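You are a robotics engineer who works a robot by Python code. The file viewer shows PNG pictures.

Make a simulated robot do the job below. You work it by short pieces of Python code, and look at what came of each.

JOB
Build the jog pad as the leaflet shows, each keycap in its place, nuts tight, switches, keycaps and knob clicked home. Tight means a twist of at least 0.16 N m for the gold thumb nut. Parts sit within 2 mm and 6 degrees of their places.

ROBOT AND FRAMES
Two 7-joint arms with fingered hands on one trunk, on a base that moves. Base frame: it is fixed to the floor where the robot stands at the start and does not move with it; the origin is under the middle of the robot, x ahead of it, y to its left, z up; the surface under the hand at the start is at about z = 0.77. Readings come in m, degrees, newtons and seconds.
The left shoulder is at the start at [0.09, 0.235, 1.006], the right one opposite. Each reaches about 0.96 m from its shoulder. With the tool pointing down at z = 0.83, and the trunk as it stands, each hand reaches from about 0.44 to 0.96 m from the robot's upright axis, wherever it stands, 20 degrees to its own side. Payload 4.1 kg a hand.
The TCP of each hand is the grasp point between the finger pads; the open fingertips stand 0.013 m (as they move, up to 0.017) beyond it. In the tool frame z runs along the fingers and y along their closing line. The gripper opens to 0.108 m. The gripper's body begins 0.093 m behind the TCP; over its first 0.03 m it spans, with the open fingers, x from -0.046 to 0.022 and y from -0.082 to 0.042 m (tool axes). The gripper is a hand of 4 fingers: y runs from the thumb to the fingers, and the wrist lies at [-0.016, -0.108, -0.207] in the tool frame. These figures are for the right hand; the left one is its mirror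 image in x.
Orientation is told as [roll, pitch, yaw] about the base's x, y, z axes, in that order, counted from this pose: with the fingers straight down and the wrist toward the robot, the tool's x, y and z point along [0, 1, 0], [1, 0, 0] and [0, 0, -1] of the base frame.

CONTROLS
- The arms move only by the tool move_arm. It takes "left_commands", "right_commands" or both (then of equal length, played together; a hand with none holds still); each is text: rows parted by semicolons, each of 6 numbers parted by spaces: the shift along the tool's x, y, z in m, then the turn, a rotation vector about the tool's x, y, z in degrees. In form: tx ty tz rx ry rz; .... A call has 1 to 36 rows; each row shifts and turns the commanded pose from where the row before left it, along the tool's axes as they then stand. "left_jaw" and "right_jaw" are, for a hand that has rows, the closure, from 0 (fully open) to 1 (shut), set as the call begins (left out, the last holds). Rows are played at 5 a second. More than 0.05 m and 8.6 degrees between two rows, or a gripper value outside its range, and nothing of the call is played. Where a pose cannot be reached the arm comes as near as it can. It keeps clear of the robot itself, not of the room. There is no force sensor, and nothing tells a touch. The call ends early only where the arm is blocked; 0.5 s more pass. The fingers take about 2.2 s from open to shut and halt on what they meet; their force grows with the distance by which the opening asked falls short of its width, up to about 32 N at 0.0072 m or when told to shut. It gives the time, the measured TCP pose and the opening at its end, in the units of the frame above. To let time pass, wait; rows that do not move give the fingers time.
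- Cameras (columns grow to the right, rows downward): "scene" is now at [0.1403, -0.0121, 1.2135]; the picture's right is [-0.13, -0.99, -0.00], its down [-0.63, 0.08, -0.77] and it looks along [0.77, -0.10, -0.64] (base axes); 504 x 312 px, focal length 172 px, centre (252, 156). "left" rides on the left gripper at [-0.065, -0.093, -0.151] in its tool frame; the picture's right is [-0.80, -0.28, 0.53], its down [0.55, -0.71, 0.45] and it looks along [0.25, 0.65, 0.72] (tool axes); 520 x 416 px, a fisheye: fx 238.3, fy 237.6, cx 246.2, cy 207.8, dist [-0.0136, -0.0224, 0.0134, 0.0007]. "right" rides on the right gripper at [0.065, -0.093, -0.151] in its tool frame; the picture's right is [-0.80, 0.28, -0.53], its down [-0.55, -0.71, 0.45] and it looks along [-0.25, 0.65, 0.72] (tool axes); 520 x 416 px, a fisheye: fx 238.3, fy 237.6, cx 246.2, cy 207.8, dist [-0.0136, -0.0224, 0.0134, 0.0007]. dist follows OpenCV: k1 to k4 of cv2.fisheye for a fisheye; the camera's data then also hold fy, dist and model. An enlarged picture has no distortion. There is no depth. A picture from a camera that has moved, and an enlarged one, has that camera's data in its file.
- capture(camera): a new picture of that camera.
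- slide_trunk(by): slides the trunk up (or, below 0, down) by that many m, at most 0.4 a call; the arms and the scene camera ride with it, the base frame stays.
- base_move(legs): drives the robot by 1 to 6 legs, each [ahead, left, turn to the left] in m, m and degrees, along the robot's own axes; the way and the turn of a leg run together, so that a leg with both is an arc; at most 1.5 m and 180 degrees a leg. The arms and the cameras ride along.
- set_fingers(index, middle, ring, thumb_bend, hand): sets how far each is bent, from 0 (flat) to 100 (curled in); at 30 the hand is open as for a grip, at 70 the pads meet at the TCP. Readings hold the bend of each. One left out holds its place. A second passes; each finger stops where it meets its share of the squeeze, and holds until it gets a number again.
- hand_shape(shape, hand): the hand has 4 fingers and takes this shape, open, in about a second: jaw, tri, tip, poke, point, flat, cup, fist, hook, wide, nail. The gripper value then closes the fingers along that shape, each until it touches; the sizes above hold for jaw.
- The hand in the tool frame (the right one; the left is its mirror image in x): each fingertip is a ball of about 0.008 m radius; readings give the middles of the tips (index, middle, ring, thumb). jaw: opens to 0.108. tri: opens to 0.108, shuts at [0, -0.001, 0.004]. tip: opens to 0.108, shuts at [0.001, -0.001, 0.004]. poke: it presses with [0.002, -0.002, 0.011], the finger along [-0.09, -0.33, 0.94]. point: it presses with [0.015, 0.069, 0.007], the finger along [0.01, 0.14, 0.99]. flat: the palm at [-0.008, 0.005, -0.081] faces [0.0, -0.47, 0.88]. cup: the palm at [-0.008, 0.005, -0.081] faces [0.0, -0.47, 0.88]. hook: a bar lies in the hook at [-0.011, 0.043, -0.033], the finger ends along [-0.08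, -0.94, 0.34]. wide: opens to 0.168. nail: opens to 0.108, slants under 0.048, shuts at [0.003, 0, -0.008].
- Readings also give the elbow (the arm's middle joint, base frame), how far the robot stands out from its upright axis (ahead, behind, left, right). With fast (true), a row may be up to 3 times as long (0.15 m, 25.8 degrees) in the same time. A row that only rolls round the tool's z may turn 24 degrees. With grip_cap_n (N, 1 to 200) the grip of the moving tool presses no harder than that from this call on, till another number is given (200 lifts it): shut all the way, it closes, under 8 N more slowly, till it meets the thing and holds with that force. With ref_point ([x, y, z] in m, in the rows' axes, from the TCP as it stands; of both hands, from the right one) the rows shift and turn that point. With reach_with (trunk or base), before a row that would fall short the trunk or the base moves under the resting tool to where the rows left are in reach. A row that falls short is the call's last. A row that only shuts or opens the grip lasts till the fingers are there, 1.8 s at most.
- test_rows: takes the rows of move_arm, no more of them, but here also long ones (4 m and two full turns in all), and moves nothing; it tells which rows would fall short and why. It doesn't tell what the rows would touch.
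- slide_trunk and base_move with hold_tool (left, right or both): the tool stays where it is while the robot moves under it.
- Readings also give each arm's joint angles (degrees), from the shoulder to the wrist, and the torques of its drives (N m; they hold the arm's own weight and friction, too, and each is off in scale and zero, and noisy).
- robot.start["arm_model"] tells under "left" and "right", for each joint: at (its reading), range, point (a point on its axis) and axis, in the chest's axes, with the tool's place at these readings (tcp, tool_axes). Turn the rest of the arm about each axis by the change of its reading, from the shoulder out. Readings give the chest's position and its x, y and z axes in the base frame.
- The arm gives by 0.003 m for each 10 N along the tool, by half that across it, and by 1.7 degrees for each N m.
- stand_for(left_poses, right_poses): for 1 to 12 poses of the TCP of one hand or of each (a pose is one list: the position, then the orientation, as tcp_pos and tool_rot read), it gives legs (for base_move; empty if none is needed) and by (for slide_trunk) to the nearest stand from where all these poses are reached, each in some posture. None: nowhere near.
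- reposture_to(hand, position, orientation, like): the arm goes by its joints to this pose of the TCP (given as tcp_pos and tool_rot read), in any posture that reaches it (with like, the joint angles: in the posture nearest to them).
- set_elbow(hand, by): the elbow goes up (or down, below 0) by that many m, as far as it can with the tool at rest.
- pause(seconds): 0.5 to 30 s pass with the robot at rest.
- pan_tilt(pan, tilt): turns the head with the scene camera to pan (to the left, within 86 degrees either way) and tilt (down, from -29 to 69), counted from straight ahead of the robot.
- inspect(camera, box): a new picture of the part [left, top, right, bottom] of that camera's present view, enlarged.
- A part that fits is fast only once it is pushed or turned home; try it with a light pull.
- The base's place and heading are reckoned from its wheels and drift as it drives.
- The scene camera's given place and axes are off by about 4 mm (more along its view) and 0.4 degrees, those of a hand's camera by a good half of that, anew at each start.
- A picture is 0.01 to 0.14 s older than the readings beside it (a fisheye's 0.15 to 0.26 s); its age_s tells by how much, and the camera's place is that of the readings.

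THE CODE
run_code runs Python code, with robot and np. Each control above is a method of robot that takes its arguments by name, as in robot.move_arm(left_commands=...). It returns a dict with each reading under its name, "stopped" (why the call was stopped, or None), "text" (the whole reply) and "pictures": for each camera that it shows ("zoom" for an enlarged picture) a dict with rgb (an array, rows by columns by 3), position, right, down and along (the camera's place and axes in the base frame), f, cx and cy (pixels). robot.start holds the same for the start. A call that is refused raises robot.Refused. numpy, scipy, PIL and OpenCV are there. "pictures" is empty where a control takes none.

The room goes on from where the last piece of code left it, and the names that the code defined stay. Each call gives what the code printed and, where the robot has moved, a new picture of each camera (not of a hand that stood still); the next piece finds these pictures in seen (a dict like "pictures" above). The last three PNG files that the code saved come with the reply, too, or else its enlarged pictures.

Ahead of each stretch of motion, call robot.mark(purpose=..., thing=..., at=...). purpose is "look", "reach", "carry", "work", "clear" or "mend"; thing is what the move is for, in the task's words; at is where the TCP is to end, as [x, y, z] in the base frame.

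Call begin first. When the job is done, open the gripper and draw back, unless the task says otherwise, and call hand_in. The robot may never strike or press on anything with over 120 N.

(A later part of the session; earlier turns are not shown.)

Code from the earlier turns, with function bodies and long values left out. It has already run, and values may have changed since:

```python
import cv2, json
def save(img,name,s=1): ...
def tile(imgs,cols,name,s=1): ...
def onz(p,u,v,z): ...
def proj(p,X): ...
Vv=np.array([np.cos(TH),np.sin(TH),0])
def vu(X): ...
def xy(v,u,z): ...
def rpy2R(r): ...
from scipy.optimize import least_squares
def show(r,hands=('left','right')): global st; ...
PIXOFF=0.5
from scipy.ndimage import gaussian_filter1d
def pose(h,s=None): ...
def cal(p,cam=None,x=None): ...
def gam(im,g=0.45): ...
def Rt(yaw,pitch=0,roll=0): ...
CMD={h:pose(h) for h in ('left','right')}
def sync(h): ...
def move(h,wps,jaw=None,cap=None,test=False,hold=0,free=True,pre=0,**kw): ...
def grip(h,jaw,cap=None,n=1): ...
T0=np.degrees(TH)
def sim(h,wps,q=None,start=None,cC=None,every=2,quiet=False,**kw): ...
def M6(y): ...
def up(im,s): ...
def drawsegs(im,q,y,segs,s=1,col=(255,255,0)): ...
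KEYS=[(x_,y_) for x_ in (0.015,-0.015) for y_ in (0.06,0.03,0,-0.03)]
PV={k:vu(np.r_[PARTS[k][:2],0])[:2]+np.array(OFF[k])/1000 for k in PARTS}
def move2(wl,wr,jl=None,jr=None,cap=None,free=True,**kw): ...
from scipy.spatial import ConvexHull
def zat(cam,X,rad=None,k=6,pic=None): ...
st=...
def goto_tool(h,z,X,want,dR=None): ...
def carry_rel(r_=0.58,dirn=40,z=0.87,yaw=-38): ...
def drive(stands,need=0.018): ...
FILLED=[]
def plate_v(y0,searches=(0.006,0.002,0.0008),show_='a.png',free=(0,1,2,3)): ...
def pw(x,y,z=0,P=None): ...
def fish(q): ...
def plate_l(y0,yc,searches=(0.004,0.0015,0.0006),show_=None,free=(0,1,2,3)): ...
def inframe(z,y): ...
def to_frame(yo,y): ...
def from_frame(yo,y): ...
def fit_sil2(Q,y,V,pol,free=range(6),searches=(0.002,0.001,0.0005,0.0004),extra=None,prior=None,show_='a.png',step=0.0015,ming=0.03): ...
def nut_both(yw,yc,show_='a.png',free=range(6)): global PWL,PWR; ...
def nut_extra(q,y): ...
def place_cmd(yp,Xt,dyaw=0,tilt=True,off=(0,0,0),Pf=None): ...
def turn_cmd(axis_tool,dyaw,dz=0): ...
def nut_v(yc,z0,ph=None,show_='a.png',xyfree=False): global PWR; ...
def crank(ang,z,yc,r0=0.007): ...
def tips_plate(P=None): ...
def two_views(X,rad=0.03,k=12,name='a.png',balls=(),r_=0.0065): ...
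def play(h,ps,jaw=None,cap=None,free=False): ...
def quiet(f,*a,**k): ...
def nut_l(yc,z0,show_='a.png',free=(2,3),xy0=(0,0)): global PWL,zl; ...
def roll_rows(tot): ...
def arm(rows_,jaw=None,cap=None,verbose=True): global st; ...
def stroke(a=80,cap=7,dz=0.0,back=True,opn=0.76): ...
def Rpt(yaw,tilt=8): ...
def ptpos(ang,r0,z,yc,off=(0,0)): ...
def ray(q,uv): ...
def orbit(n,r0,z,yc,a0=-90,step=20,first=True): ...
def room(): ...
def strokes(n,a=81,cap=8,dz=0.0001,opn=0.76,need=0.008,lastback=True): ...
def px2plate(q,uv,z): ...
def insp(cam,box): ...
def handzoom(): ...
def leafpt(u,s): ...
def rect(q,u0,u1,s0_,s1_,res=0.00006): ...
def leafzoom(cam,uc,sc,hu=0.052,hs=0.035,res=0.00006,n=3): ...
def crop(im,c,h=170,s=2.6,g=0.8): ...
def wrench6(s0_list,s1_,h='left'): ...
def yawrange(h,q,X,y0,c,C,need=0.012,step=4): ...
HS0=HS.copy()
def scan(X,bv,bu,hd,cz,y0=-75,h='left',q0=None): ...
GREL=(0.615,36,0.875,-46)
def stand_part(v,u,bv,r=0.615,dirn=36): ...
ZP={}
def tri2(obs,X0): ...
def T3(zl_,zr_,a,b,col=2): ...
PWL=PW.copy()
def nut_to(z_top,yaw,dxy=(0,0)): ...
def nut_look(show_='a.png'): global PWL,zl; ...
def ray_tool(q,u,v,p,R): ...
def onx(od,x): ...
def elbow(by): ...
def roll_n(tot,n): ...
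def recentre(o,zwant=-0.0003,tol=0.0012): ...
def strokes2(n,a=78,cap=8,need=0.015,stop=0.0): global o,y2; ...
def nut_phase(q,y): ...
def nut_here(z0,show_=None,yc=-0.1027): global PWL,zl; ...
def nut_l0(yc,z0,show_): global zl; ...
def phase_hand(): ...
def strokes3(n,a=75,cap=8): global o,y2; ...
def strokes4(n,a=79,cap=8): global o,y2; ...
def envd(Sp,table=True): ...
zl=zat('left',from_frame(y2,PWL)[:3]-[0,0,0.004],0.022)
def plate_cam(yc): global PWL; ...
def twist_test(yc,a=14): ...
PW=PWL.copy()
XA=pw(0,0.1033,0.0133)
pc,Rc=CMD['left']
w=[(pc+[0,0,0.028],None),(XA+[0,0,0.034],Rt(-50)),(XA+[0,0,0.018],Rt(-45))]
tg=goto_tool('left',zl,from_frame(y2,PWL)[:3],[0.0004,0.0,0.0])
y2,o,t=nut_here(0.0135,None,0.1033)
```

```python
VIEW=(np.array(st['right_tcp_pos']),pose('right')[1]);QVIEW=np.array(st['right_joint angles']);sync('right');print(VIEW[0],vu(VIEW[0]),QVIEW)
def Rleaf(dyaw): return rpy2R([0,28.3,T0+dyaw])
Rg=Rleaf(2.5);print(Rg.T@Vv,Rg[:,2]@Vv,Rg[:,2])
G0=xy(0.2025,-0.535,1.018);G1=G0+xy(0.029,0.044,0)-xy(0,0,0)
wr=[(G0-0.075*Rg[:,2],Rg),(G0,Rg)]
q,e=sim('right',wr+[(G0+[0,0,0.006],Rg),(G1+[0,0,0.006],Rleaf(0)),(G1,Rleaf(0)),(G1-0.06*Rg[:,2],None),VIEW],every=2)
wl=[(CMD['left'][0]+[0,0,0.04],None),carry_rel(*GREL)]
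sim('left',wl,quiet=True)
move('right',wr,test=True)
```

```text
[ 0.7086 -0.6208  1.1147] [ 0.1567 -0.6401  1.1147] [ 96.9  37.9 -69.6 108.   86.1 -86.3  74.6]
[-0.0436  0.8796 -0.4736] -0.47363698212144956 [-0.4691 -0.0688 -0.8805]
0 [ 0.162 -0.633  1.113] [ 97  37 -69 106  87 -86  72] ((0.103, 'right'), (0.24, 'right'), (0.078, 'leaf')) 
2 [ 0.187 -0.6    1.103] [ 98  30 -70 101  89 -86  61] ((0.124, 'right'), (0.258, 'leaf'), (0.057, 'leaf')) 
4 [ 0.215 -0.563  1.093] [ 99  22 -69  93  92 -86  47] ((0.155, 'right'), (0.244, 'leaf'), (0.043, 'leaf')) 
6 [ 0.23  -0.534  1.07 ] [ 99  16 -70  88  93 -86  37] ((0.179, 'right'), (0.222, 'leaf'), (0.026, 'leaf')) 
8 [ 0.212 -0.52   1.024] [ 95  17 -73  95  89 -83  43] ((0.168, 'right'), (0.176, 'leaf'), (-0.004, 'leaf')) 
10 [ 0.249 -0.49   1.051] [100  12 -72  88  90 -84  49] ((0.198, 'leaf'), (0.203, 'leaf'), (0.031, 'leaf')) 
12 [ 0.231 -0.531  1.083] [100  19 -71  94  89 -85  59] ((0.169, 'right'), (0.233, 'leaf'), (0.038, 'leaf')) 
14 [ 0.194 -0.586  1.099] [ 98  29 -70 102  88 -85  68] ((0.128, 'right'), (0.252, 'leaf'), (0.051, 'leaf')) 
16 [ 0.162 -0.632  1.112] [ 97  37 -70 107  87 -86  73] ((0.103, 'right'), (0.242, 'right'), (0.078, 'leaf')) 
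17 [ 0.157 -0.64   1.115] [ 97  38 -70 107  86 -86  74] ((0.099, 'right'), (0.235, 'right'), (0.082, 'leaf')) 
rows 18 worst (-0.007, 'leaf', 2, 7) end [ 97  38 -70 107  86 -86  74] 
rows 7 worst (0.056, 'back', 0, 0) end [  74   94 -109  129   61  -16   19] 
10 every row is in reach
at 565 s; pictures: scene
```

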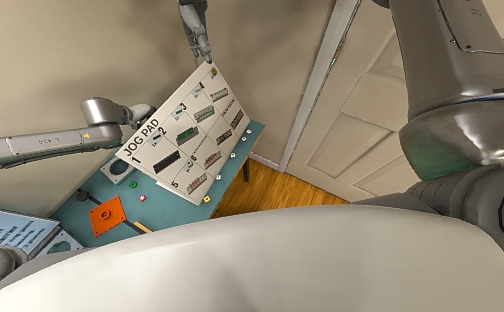

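```python
robot.mark(purpose='mend',thing='leaflet',at=[float(x) for x in G0])
move2(wl,[(G0-0.05*Rg[:,2],Rg)],jr=0.5,cap=20,v=0.035,blend=0.03,free=False)
print(room(),st['right_fingertips'])
X=G0+[0,0,0.02];ims=[]
for cam,rad in (('right',0.07),('scene',0.1)):
    z=zat(cam,X,rad);im=up(gam(z['rgb'],0.8),2);q=cal(z)
    E=np.array([xy(0.212+0.044*(-(u+0.535)),u,1.036) for u in (-0.45,-0.535,-0.62)]);cv2.polylines(im,[(proj(q,E)*2*16).astype(np.int32)],False,(255,0,255),1,cv2.LINE_AA,4);ims.append(im)
tile(ims,2,'a.png',0.8)
```

```text
t 566.9 stopped None base [0.2783, -0.2356, -46.6] chest [0.2828, -0.2316, 1.1999]
left [0.8802, -0.3477, 0.8744] vu [ 0.3552 -0.3859  0.8744] [0.2, -0.1, -92.3] w 0.0303 q [72.8, 94.4, -108.8, 129.3, 57.0, -15.4, 21.7]
right [0.7671, -0.5093, 1.0608] vu [ 0.2262 -0.5351  1.0608] [-0.2, 28.3, 8.4] w 0.0532 q [98.3, 16.7, -70.8, 89.8, 92.1, -84.9, 38.2]
   left rows 8 err [-2.6  1.  -0.6]
   right rows 8 err [ 0.2 -1.2 -1.2]
(0.074, 'back') [[0.0088, 0.0341, 0.0035], [-0.0101, 0.0348, 0.005], [-0.0271, 0.0358, -0.0001], [-0.0026, -0.0346, 0.0029]]
at 567 s; pictures: scene, right, left, a.png
```

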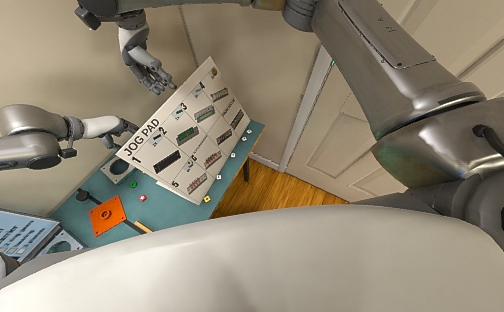

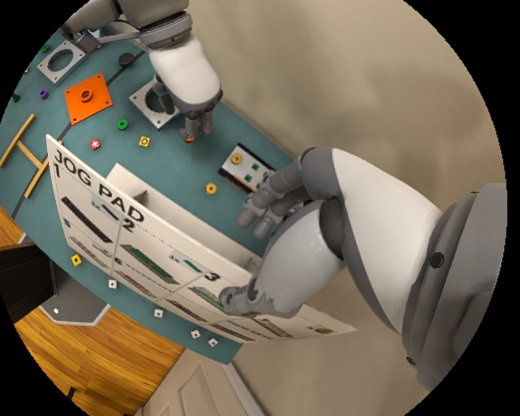

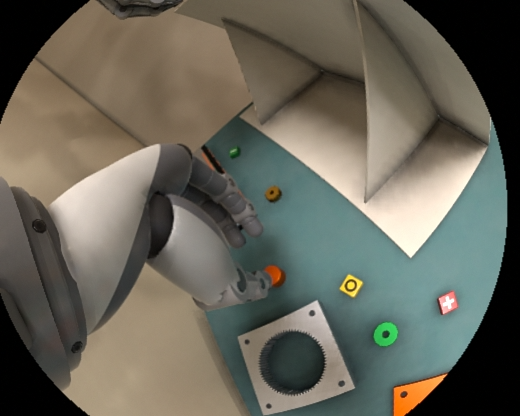

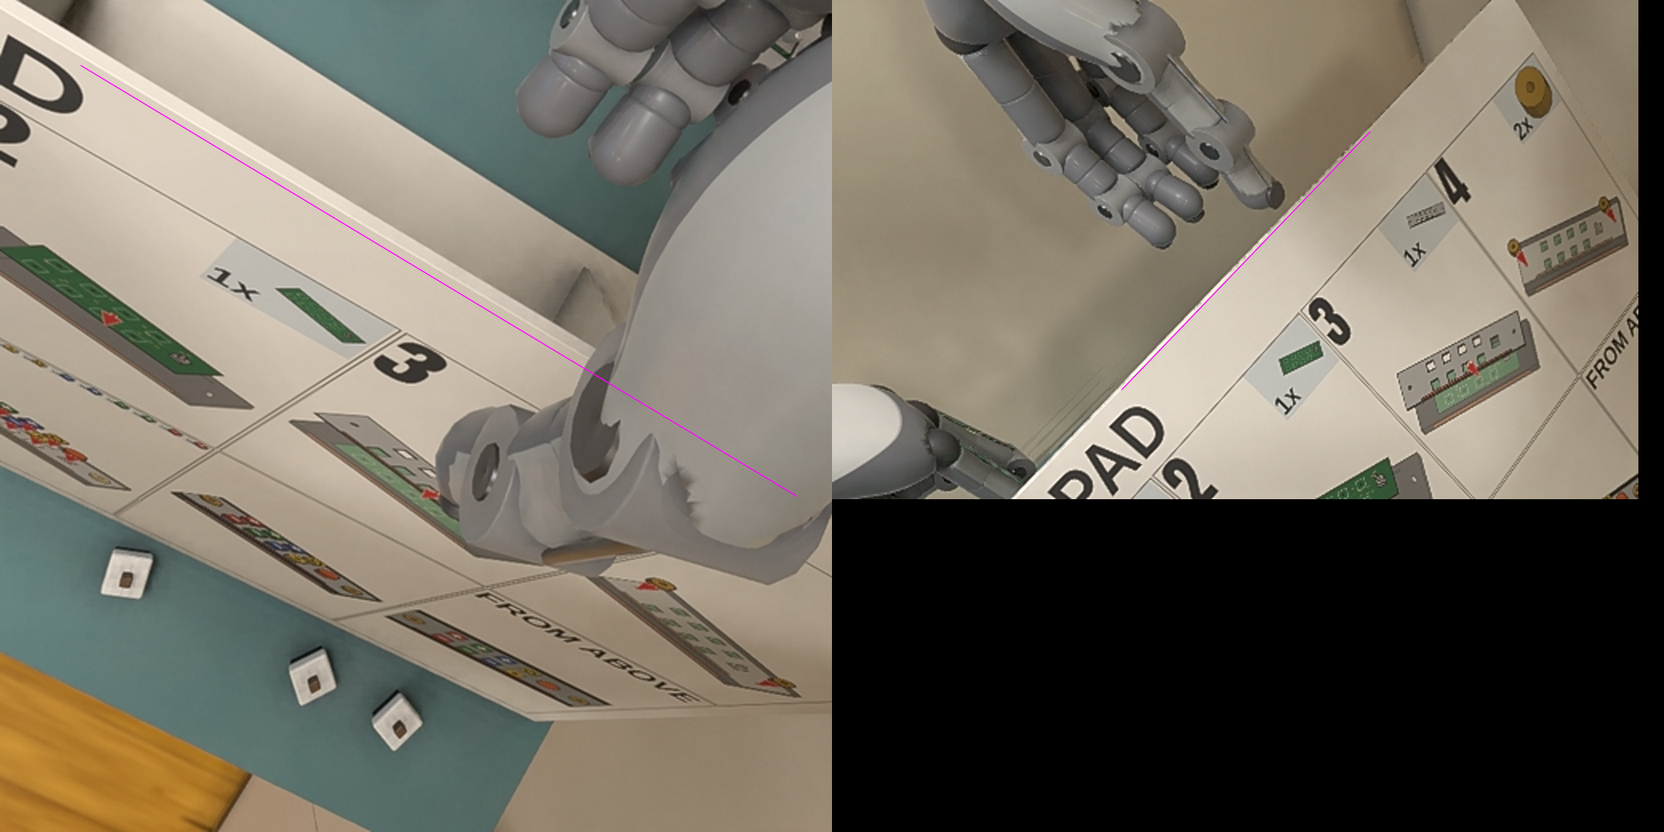

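```python
G0b=G0+0.004*Rg[:,1]
move('right',[(G0b,Rg)],v=0.02,free=False)
grip('right',1.0,20);grip('right',1.0,20)
def leaf_now(show_='a.png'):
    z=insp('scene',[60,40,280,240]);q=cal(z,'scene');im=up(z['rgb'],3)
    for L_,col in (((0,0,0),(0,255,0)),):
        P_=np.array([xy(0.093,-0.289,0.772),xy(0.093,-0.708,0.772),xy(0.236,-0.708,1.036),xy(0.236,-0.289,1.036)]);cv2.polylines(im,[(proj(q,P_)*3*16).astype(np.int32)],True,col,1,cv2.LINE_AA,4)
    save(im,show_,1);return q
qL=leaf_now('b.png')
d_=xy(0.029,0.044,0)-xy(0,0,0)
move('right',[(G0b+[0,0,0.005]+0.15*d_,Rg),(G0b+d_+[0,0,0.005],Rleaf(0)),(G0b+d_+[0,0,0.0005],Rleaf(0))],v=0.008,blend=0.004,free=False,hold=1)
qL=leaf_now()
```

```text
t 568.4 stopped None base [0.2783, -0.2356, -46.6] chest [0.2828, -0.2316, 1.1999]
right [0.7465, -0.5113, 1.015] vu [ 0.2055 -0.535   1.015 ] [-0.2, 28.3, 8.3] w 0.0532 q [94.0, 18.5, -73.5, 96.1, 88.0, -82.3, 41.5]
  rows 5 err mm [-0.5 -0.2 -1.1] deg [-0.17 -0.03  0.04] [50.0, 50.0, 50.0, 51.0]
t 570.7 stopped None base [0.2783, -0.2356, -46.6] chest [0.2829, -0.2316, 1.1999]
right [0.7464, -0.5115, 1.015] vu [ 0.2054 -0.5352  1.015 ] [-0.2, 28.3, 8.4] w 0.0001 q [93.9, 18.5, -73.5, 96.1, 88.0, -82.3, 41.4]
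   [70.0, 71.0, 71.0, 68.0] [[0.0084, 0.0048, 0.0035], [-0.0101, 0.0051, 0.0037], [-0.0281, 0.005, 0.0025], [0.0011, -0.0112, 0.0027]]
t 572.1 stopped None base [0.2783, -0.2356, -46.6] chest [0.2829, -0.2318, 1.1999]
right [0.7462, -0.5117, 1.0148] vu [ 0.2052 -0.5354  1.0148] [0.1, 28.3, 8.5] w 0.0001 q [93.9, 18.6, -73.5, 96.1, 88.0, -82.3, 41.4]
   [71.0, 71.0, 71.0, 68.0] [[0.0054, 0.0038, 0.0042], [-0.0093, 0.0038, 0.0039], [-0.0283, 0.0035, -0.0001], [0.0013, -0.0101, 0.003]]
t 574.8 stopped None base [0.2783, -0.2356, -46.6] chest [0.2831, -0.2315, 1.1999]
right [0.7729, -0.465, 1.0178] vu [ 0.2365 -0.4917  1.0178] [0.2, 28.1, 5.9] w 0.0001 q [96.0, 11.7, -73.2, 90.5, 87.7, -82.7, 45.6]
  rows 11 err mm [ 1.6 -0.7  1.2] deg [ 0.2  -0.18 -0.04] [70.0, 71.0, 71.0, 68.0]
at 575 s; pictures: scene, right, b.png, a.png
```

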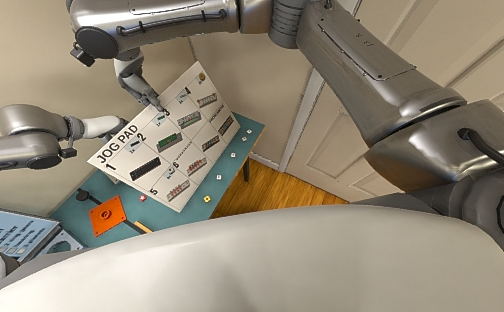

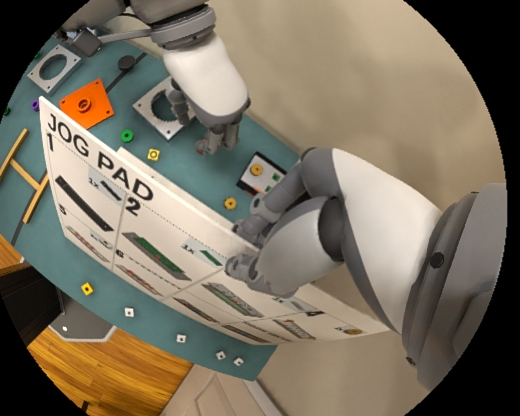

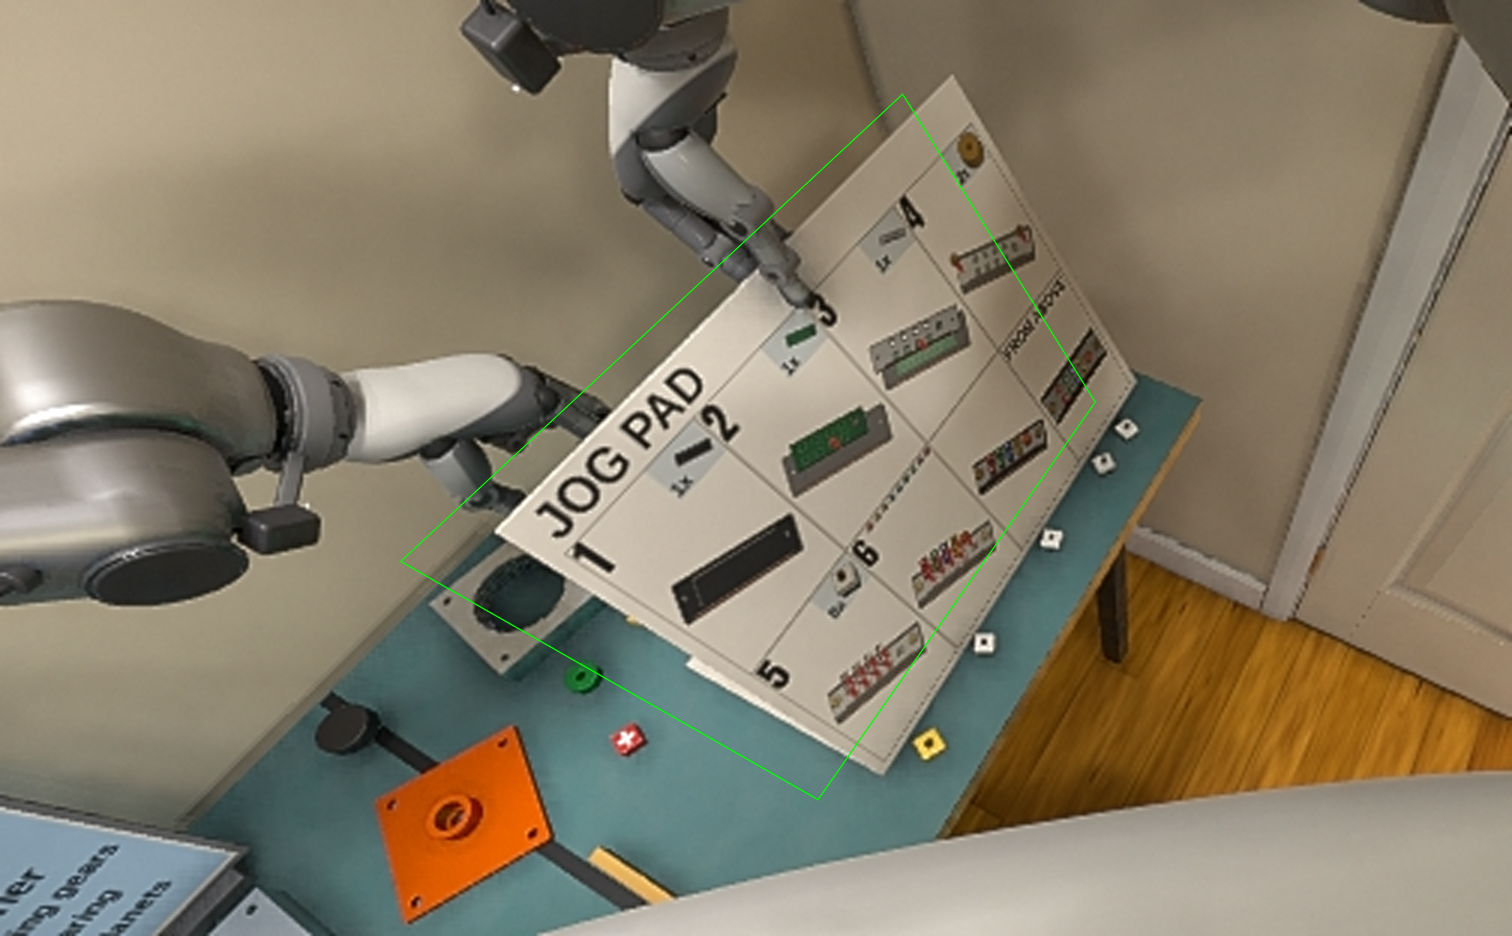

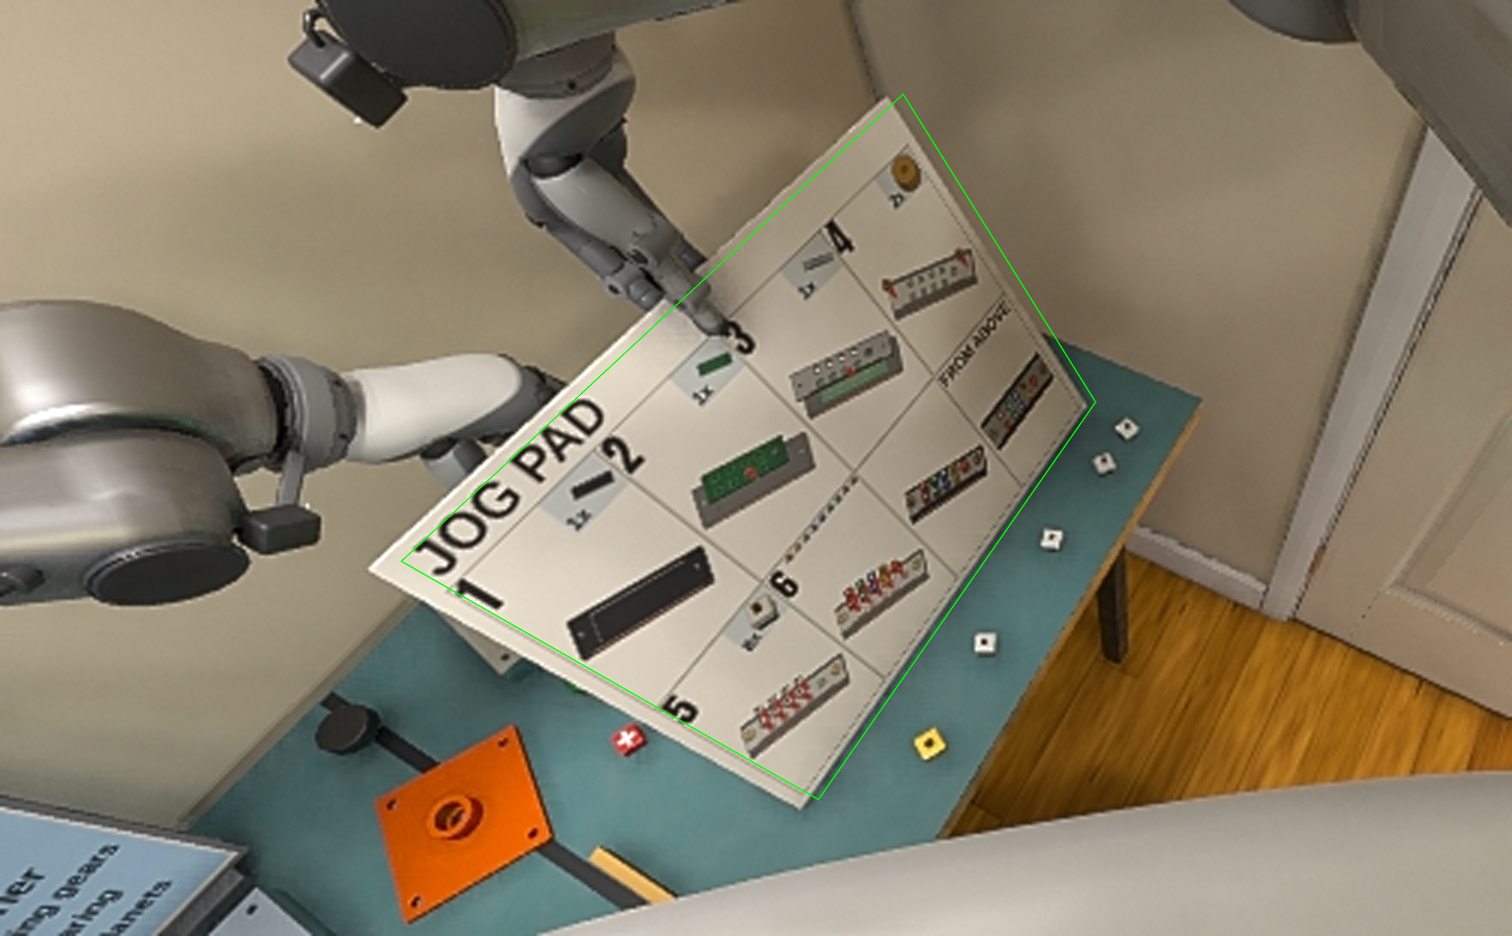

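```python
robot.mark(purpose='clear',thing='leaflet',at=[float(x) for x in VIEW[0]])
grip('right',0.45,20)
pc,Rc=CMD['right']
move('right',[(pc-0.06*Rc[:,2],Rc),(VIEW[0]+[0,0,0.0],VIEW[1])],v=0.035,blend=0.02,jaw=0.33,hold=1)
qL=leaf_now()
```

```text
t 576.8 stopped None base [0.2783, -0.2356, -46.6] chest [0.2829, -0.2314, 1.1999]
right [0.7716, -0.4652, 1.017] vu [ 0.2352 -0.4917  1.017 ] [0.0, 28.2, 5.8] w 0.0591 q [96.0, 11.8, -73.2, 90.6, 87.7, -82.7, 45.7]
   [48.0, 48.0, 48.0, 48.0] [[0.0088, 0.0365, 0.0039], [-0.0098, 0.0382, 0.0042], [-0.0283, 0.0376, -0.0001], [-0.004, -0.0379, 0.0027]]
t 579.2 stopped None base [0.2783, -0.2356, -46.6] chest [0.2838, -0.2334, 1.2016]
right [0.7092, -0.6234, 1.115] vu [ 0.157  -0.6428  1.115 ] [1.2, 18.6, -29.4] w 0.0709 q [96.5, 37.9, -69.4, 107.9, 85.7, -86.2, 74.3]
  rows 11 err mm [ 0.6 -2.6  0.3] deg [ 0.03 -0.13  0.17] [43.0, 44.0, 43.0, 44.0]
at 579 s; pictures: scene, right, a.png
```

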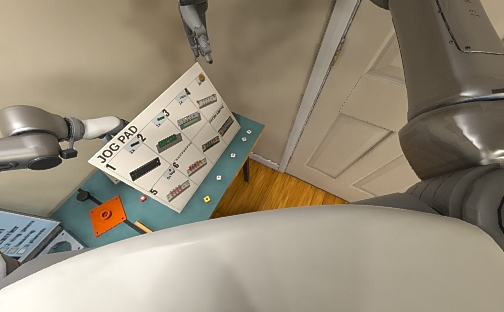

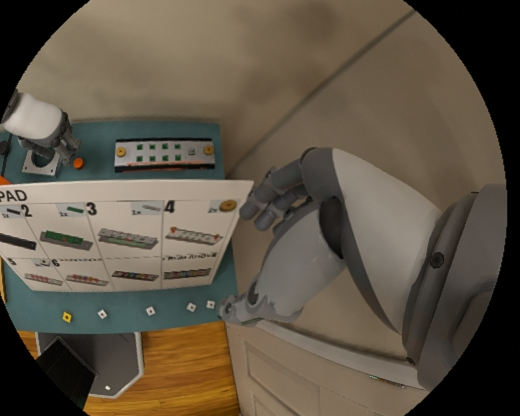

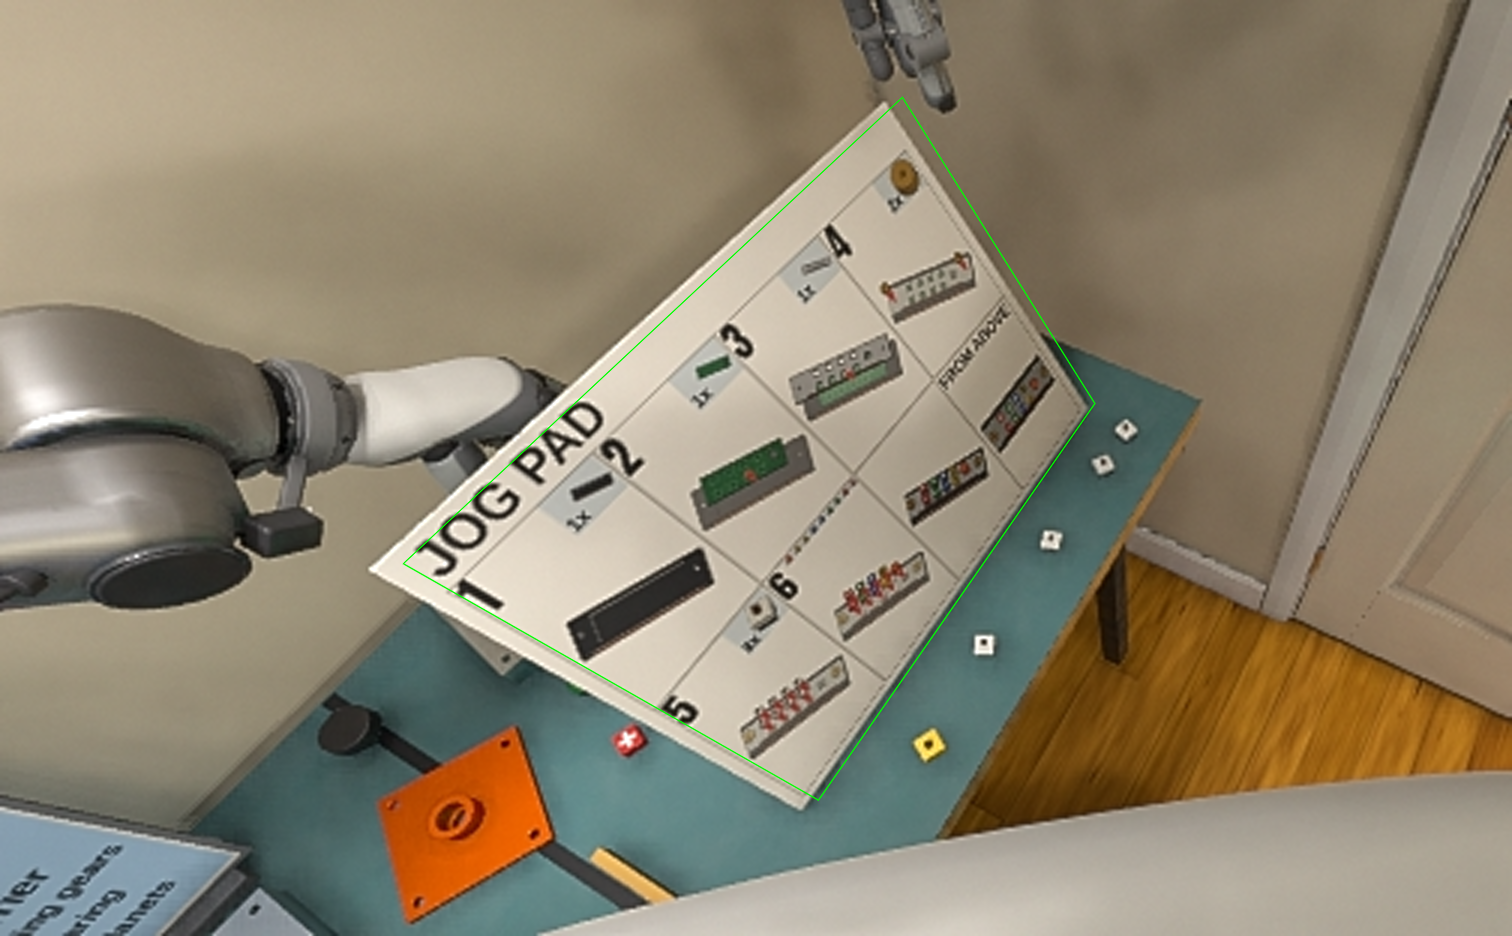

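```python
LEAF=np.array([0.002,0.009,0.0]);HS=HS0.copy();HS[2]=[-0.02,0.045,-0.055,0.014];HS[3]=[-0.035,0.04,-0.06,0.014]
PWR=plate_v(PW,(0.004,0.0015,0.0008),'b.png');PW=PWR.copy();PW[2]=0.788;CY=PW[3];print(vu(PW[:3]),KEYS,FILLED)
S4=stand_part(*PV['s4'],-0.285);print(S4)
robot.mark(purpose='reach',thing='switch',at=[float(x) for x in xy(*PV['s4'],0.783)])
r=show(robot.hand_shape(shape='tip',hand='left'),('left',));print(r['left_fingertips'],room())
drive([S4])
X=xy(*PV['s4'],0.778)
zs=[zat(c,X,0.02) for c in ('left','scene','right')];tile([up(gam(z['rgb'],0.7),2) for z in zs],3,'a.png',0.62)
```

```text
efit [ 0.9415 -0.5709  0.7876  7.7748  0.      0.    ] n 361 inl 361 med 0.072
[ 0.3935 -0.6142  0.788 ] [(0.015, 0.06), (0.015, 0.03), (0.015, 0), (0.015, -0.03), (-0.015, 0.06), (-0.015, 0.03), (-0.015, 0), (-0.015, -0.03)] []
(-0.285, -0.18659172313671535, -9.953225056188792)
t 580.1 stopped None base [0.2783, -0.2356, -46.6] chest [0.284, -0.2333, 1.2016]
left [0.8804, -0.3474, 0.8742] vu [ 0.3554 -0.3856  0.8742] [0.2, 0.0, -92.3] w 0.1004 q [72.3, 94.3, -108.7, 129.0, 56.5, -15.1, 21.9]
[[-0.0015, 0.0605, 0.0031], [0.0108, -0.0031, -0.048], [0.0275, -0.0072, -0.0602], [0.0071, -0.0602, 0.0014]] (0.041, 'leaf')
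base clearance {'left': (0.041, 'leaf', 0, 0.0), 'right': (0.065, 'leaf', 0, 0.3)}
t 583.0 stopped None base [0.2199, -0.2111, -4.5] chest [0.2263, -0.2073, 1.202]
left [0.7479, 0.11, 0.8741] vu [0.2703 0.0829 0.8741] [-0.1, -0.2, -50.2] w 0.1011 q [72.9, 94.3, -109.3, 128.9, 57.9, -14.7, 20.6]
at 584 s; pictures: scene, right, left, b.png, a.png
```

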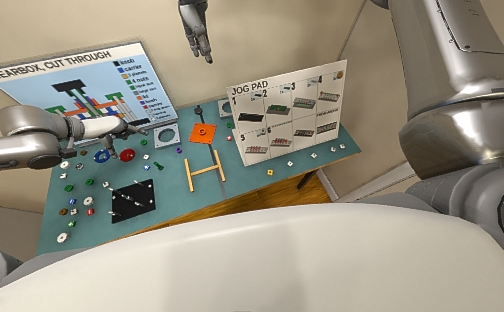

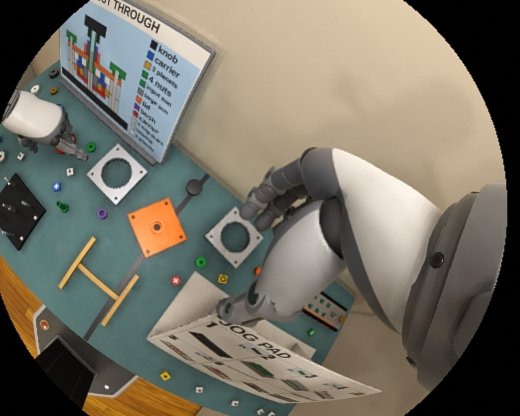

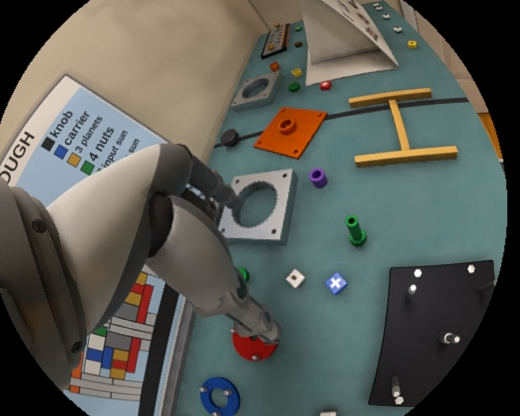

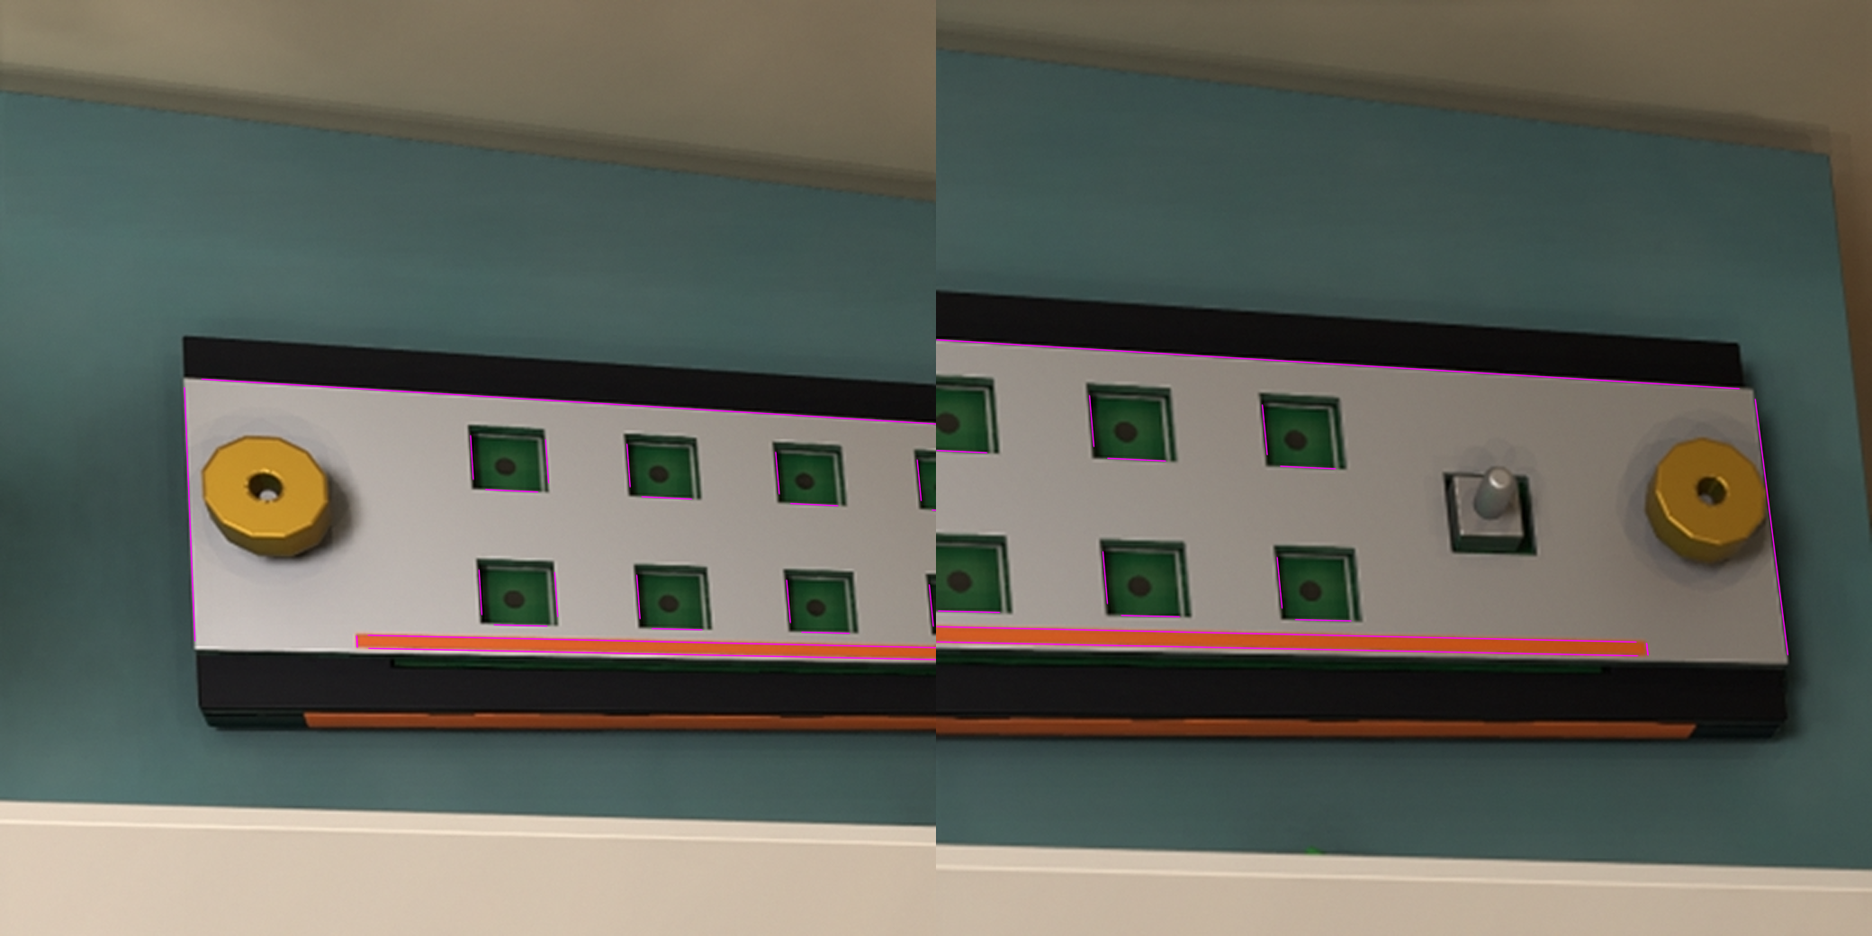

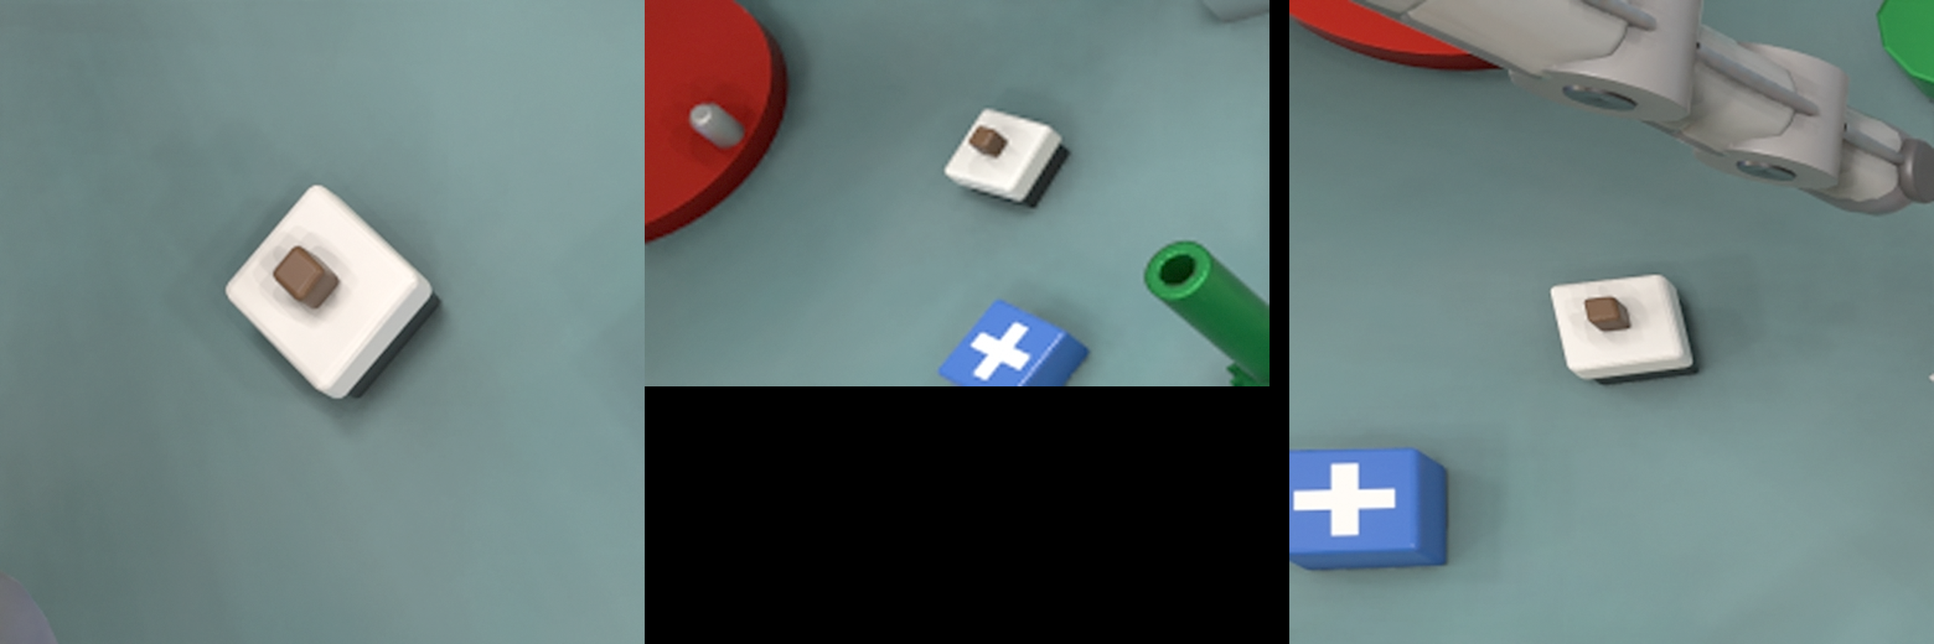

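```python
from matplotlib.path import Path as _P
```

```text
Traceback (most recent call last):
  File "code240", line 1, in <module>
    from matplotlib.path import Path as _P
ModuleNotFoundError: No module named 'matplotlib'
at 584 s; pictures: none, as the robot has not moved
```

```python
SG=np.array([[sx,sy] for sx,sy in ((1,1),(-1,1),(-1,-1),(1,-1))],float)
def boxV(a0,z0,a1,z1,r): return np.vstack([np.c_[SG*(a0-r),np.full(4,z0+r)],np.c_[SG*(a1-r),np.full(4,z1-r)]])
def hull_edges(q,y,V):
    uv=proj(q,y[:3]+V@M6(y).T);I=ConvexHull(uv).vertices;return [(a,b) for a,b in zip(I,np.roll(I,-1)) if np.linalg.norm(uv[a]-uv[b])>6],uv[I]
def edge_seg(c,V,a,b,r,t0=0.08,t1=0.92):
    n=np.cross(V[a]-c,V[b]-c);n/=np.linalg.norm(n)
    if n@(V.mean(0)-V[a])>0: n=-n
    return V[a]+(V[b]-V[a])*t0+r*n,V[a]+(V[b]-V[a])*t1+r*n
def sw_boxes(p):
    a,h,b,d,s,e=p[:6]
    return [(boxV(a,0,p[7],h,p[6]),p[6],-1),(boxV(b,-d,b,0.001,0.0003),0.0003,1),(boxV(s,h-0.0004,s,h+e,0.0004),0.0004,1)]
def topo(q,y,B,hide={1:0}):
    """which box edges show as outline; a box named in 'hide' shows only outside the other one's outline"""
    T=[];c=(q['position']-y[:3])@M6(y);H=[hull_edges(q,y,V) for V,_,_ in B]
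    for k,(V,r,pol) in enumerate(B):
        for a,b in H[k][0]:
            t0,t1=0.08,0.92
            if k in hide:
                ts=np.linspace(0.05,0.95,19);uv=proj(q,y[:3]+(V[a]+ts[:,None]*(V[b]-V[a]))@M6(y).T);sc=q['f']/np.linalg.norm(c);cnt=H[hide[k]][1].astype(np.float32)
                ok=np.array([-cv2.pointPolygonTest(cnt,(float(u),float(v)),True)>(B[hide[k]][1]+0.0003)*sc for u,v in uv])
                if ok.sum()<3: continue
                t0,t1=ts[ok].min(),ts[ok].max()
            T.append((k,a,b,t0,t1))
    return T
def box_segs(q,y,B,T=None,**k):
    T=T or topo(q,y,B,**k);c=(q['position']-y[:3])@M6(y);return [(*edge_seg(c,B[k][0],a,b,B[k][1],t0,t1),B[k][2]) for k,a,b,t0,t1 in T]
def edge_obs(q,g,y,S,sr,step=0.001,ming=0.03):
    M=M6(y);out=[]
    for j,(A_,B_,sgn) in enumerate(S):
        L_=np.linalg.norm(B_-A_);m=max(1,int(L_/step));ts=(np.arange(m)+0.5)/m;Pw=y[:3]+(A_+ts[:,None]*(B_-A_))@M.T;uv=proj(q,Pw);t=proj(q,Pw+M@(B_-A_)/L_*1e-4)-uv;pl=np.linalg.norm(t,axis=1);t/=pl[:,None];nn=np.stack([t[:,1],-t[:,0]],1)
        sc=q['f']/np.linalg.norm(Pw[0]-q['position']);s=np.arange(-sr*sc-1,sr*sc+1.01,0.25)
        for k in range(m):
            al=np.linspace(-0.4,0.4,5)*min(L_/m*1e4*pl[k],12);U_=(uv[k]-PIXOFF+s[:,None,None]*nn[k]+al[None,:,None]*t[k]).astype(np.float32)
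            if U_.min()<1 or U_[...,0].max()>g.shape[1]-2 or U_[...,1].max()>g.shape[0]-2: continue
            d=gaussian_filter1d(cv2.remap(g,U_[...,0],U_[...,1],cv2.INTER_CUBIC).mean(1),2,axis=0,order=1,mode='nearest')*4
            d=np.linalg.norm(d,axis=1) if np.all(np.array(sgn)==0) else d@(np.ones(3)*sgn/1.73 if np.isscalar(sgn) else np.array(sgn)/np.linalg.norm(sgn));i=int(np.argmax(d))
            if i<2 or i>len(d)-3 or d[i]<ming: continue
            out.append((j,ts[k],*(nn[k]/sc*1000),*(uv[k]+(s[i]+0.125*(d[i-1]-d[i+1])/(d[i-1]-2*d[i]+d[i+1]-1e-9))*nn[k])))
    return np.array(out).reshape(-1,6)
def lin(q): return cv2.GaussianBlur(q['rgb'].astype(np.float32)/110,(0,0),0.8)
def pfit(Q,Y,par,boxes,pfree,yfree=(0,1,3),searches=(0.001,0.0006,0.0004,0.0003),show_='a.png',**kw):
    Y=np.array(Y,float);par=np.array(par,float);pfree=list(pfree);yfree=list(yfree);G=[lin(q) for q in Q]
    for sr in searches:
        T=[topo(q,y,boxes(par),**kw) for q,y in zip(Q,Y)];OB=[edge_obs(q,g,y,box_segs(q,y,boxes(par),t),sr) for q,g,y,t in zip(Q,G,Y,T)]
        def un(x): p=par.copy();p[pfree]=x[:len(pfree)];YY=Y.copy();YY[:,yfree]=x[len(pfree):].reshape(len(Y),-1);return p,YY
        def f(x):
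            p,YY=un(x);B=boxes(p);o=[]
            for q,y,t,ob in zip(Q,YY,T,OB):
                S=box_segs(q,y,B,t);A_=np.array([s[0] for s in S]);B_=np.array([s[1] for s in S]);j=ob[:,0].astype(int);P_=A_[j]+ob[:,1:2]*(B_[j]-A_[j])
                o.append(((proj(q,y[:3]+P_@M6(y).T)-ob[:,4:6])*ob[:,2:4]).sum(1))
            return np.concatenate(o)
        s_=least_squares(f,np.r_[par[pfree],Y[:,yfree].ravel()],loss='cauchy',f_scale=max(0.08,sr*200),x_scale=np.r_[[1e-3]*len(pfree),np.tile(np.array([1e-3]*3+[1]*3)[yfree],len(Y))]);par,Y=un(s_.x)
    print('par mm',np.round(par*1000,2),'n',len(s_.fun),'med',np.round(np.median(abs(s_.fun)),3));print(np.round(Y,4));ims=[]
    for q,y in zip(Q,Y): im=up(gam(q['rgb'],0.8),2);drawsegs(im,q,y,box_segs(q,y,boxes(par),**kw),2,(255,0,255));ims.append(im)
    if show_: tile(ims,3,show_,0.62)
    return par,Y
SWP=np.array([7.8,5,7,5,2,4,0.8,7.8])/1000;TZ=0.7712
def stem_guess(z,rad=None):
    """world point of the brown stem's middle in an enlarged picture"""
    im=cv2.GaussianBlur(z['rgb'].astype(np.float32),(0,0),1.5);r,g,b=im[...,0],im[...,1],im[...,2];m=((r>1.18*g)&(r<1.9*g)&(g>1.05*b)&(r<0.62*np.percentile(r,99.7))&(r>25)).astype(np.uint8)
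    n,lab,stt,cen=cv2.connectedComponentsWithStats(m);c=np.array(m.shape[::-1])/2;i=max(range(1,n),key=lambda i:min(stt[i,4],400)/(1+(np.linalg.norm(cen[i]-c)/120)**2));return cen[i]
Q=[cal(z) for z in zs]+[cal(ZP['s2',c]) for c in ('left','scene','right')];Y=[]
for q,z,yw in zip(Q,zs+[ZP['s2',c] for c in ('left','scene','right')],[-35]*3+[12]*3):
    X=onz(q,*stem_guess(z),TZ+0.012);Y.append([X[0],X[1],TZ+0.005,T0+yw,0,0])
SWP,Y=pfit(Q,Y,SWP,sw_boxes,(0,1,2,3,4,5),searches=(0.0015,0.001,0.0006,0.0004,0.0003))
```

```text
par mm [7.67 5.58 6.88 5.01 2.05 5.73 0.8  7.8 ] n 513 med 0.038
[[  0.7456   0.1087   0.7762 -29.7794   0.       0.    ]
 [  0.7454   0.1083   0.7762 -29.8348   0.       0.    ]
 [  0.745    0.1089   0.7762 -29.8839   0.       0.    ]
 [  0.663    0.248    0.7762  21.137    0.       0.    ]
 [  0.6637   0.2466   0.7762  21.5556   0.       0.    ]
 [  0.6648   0.2498   0.7762  21.0114   0.       0.    ]]
at 584 s; pictures: a.png
```

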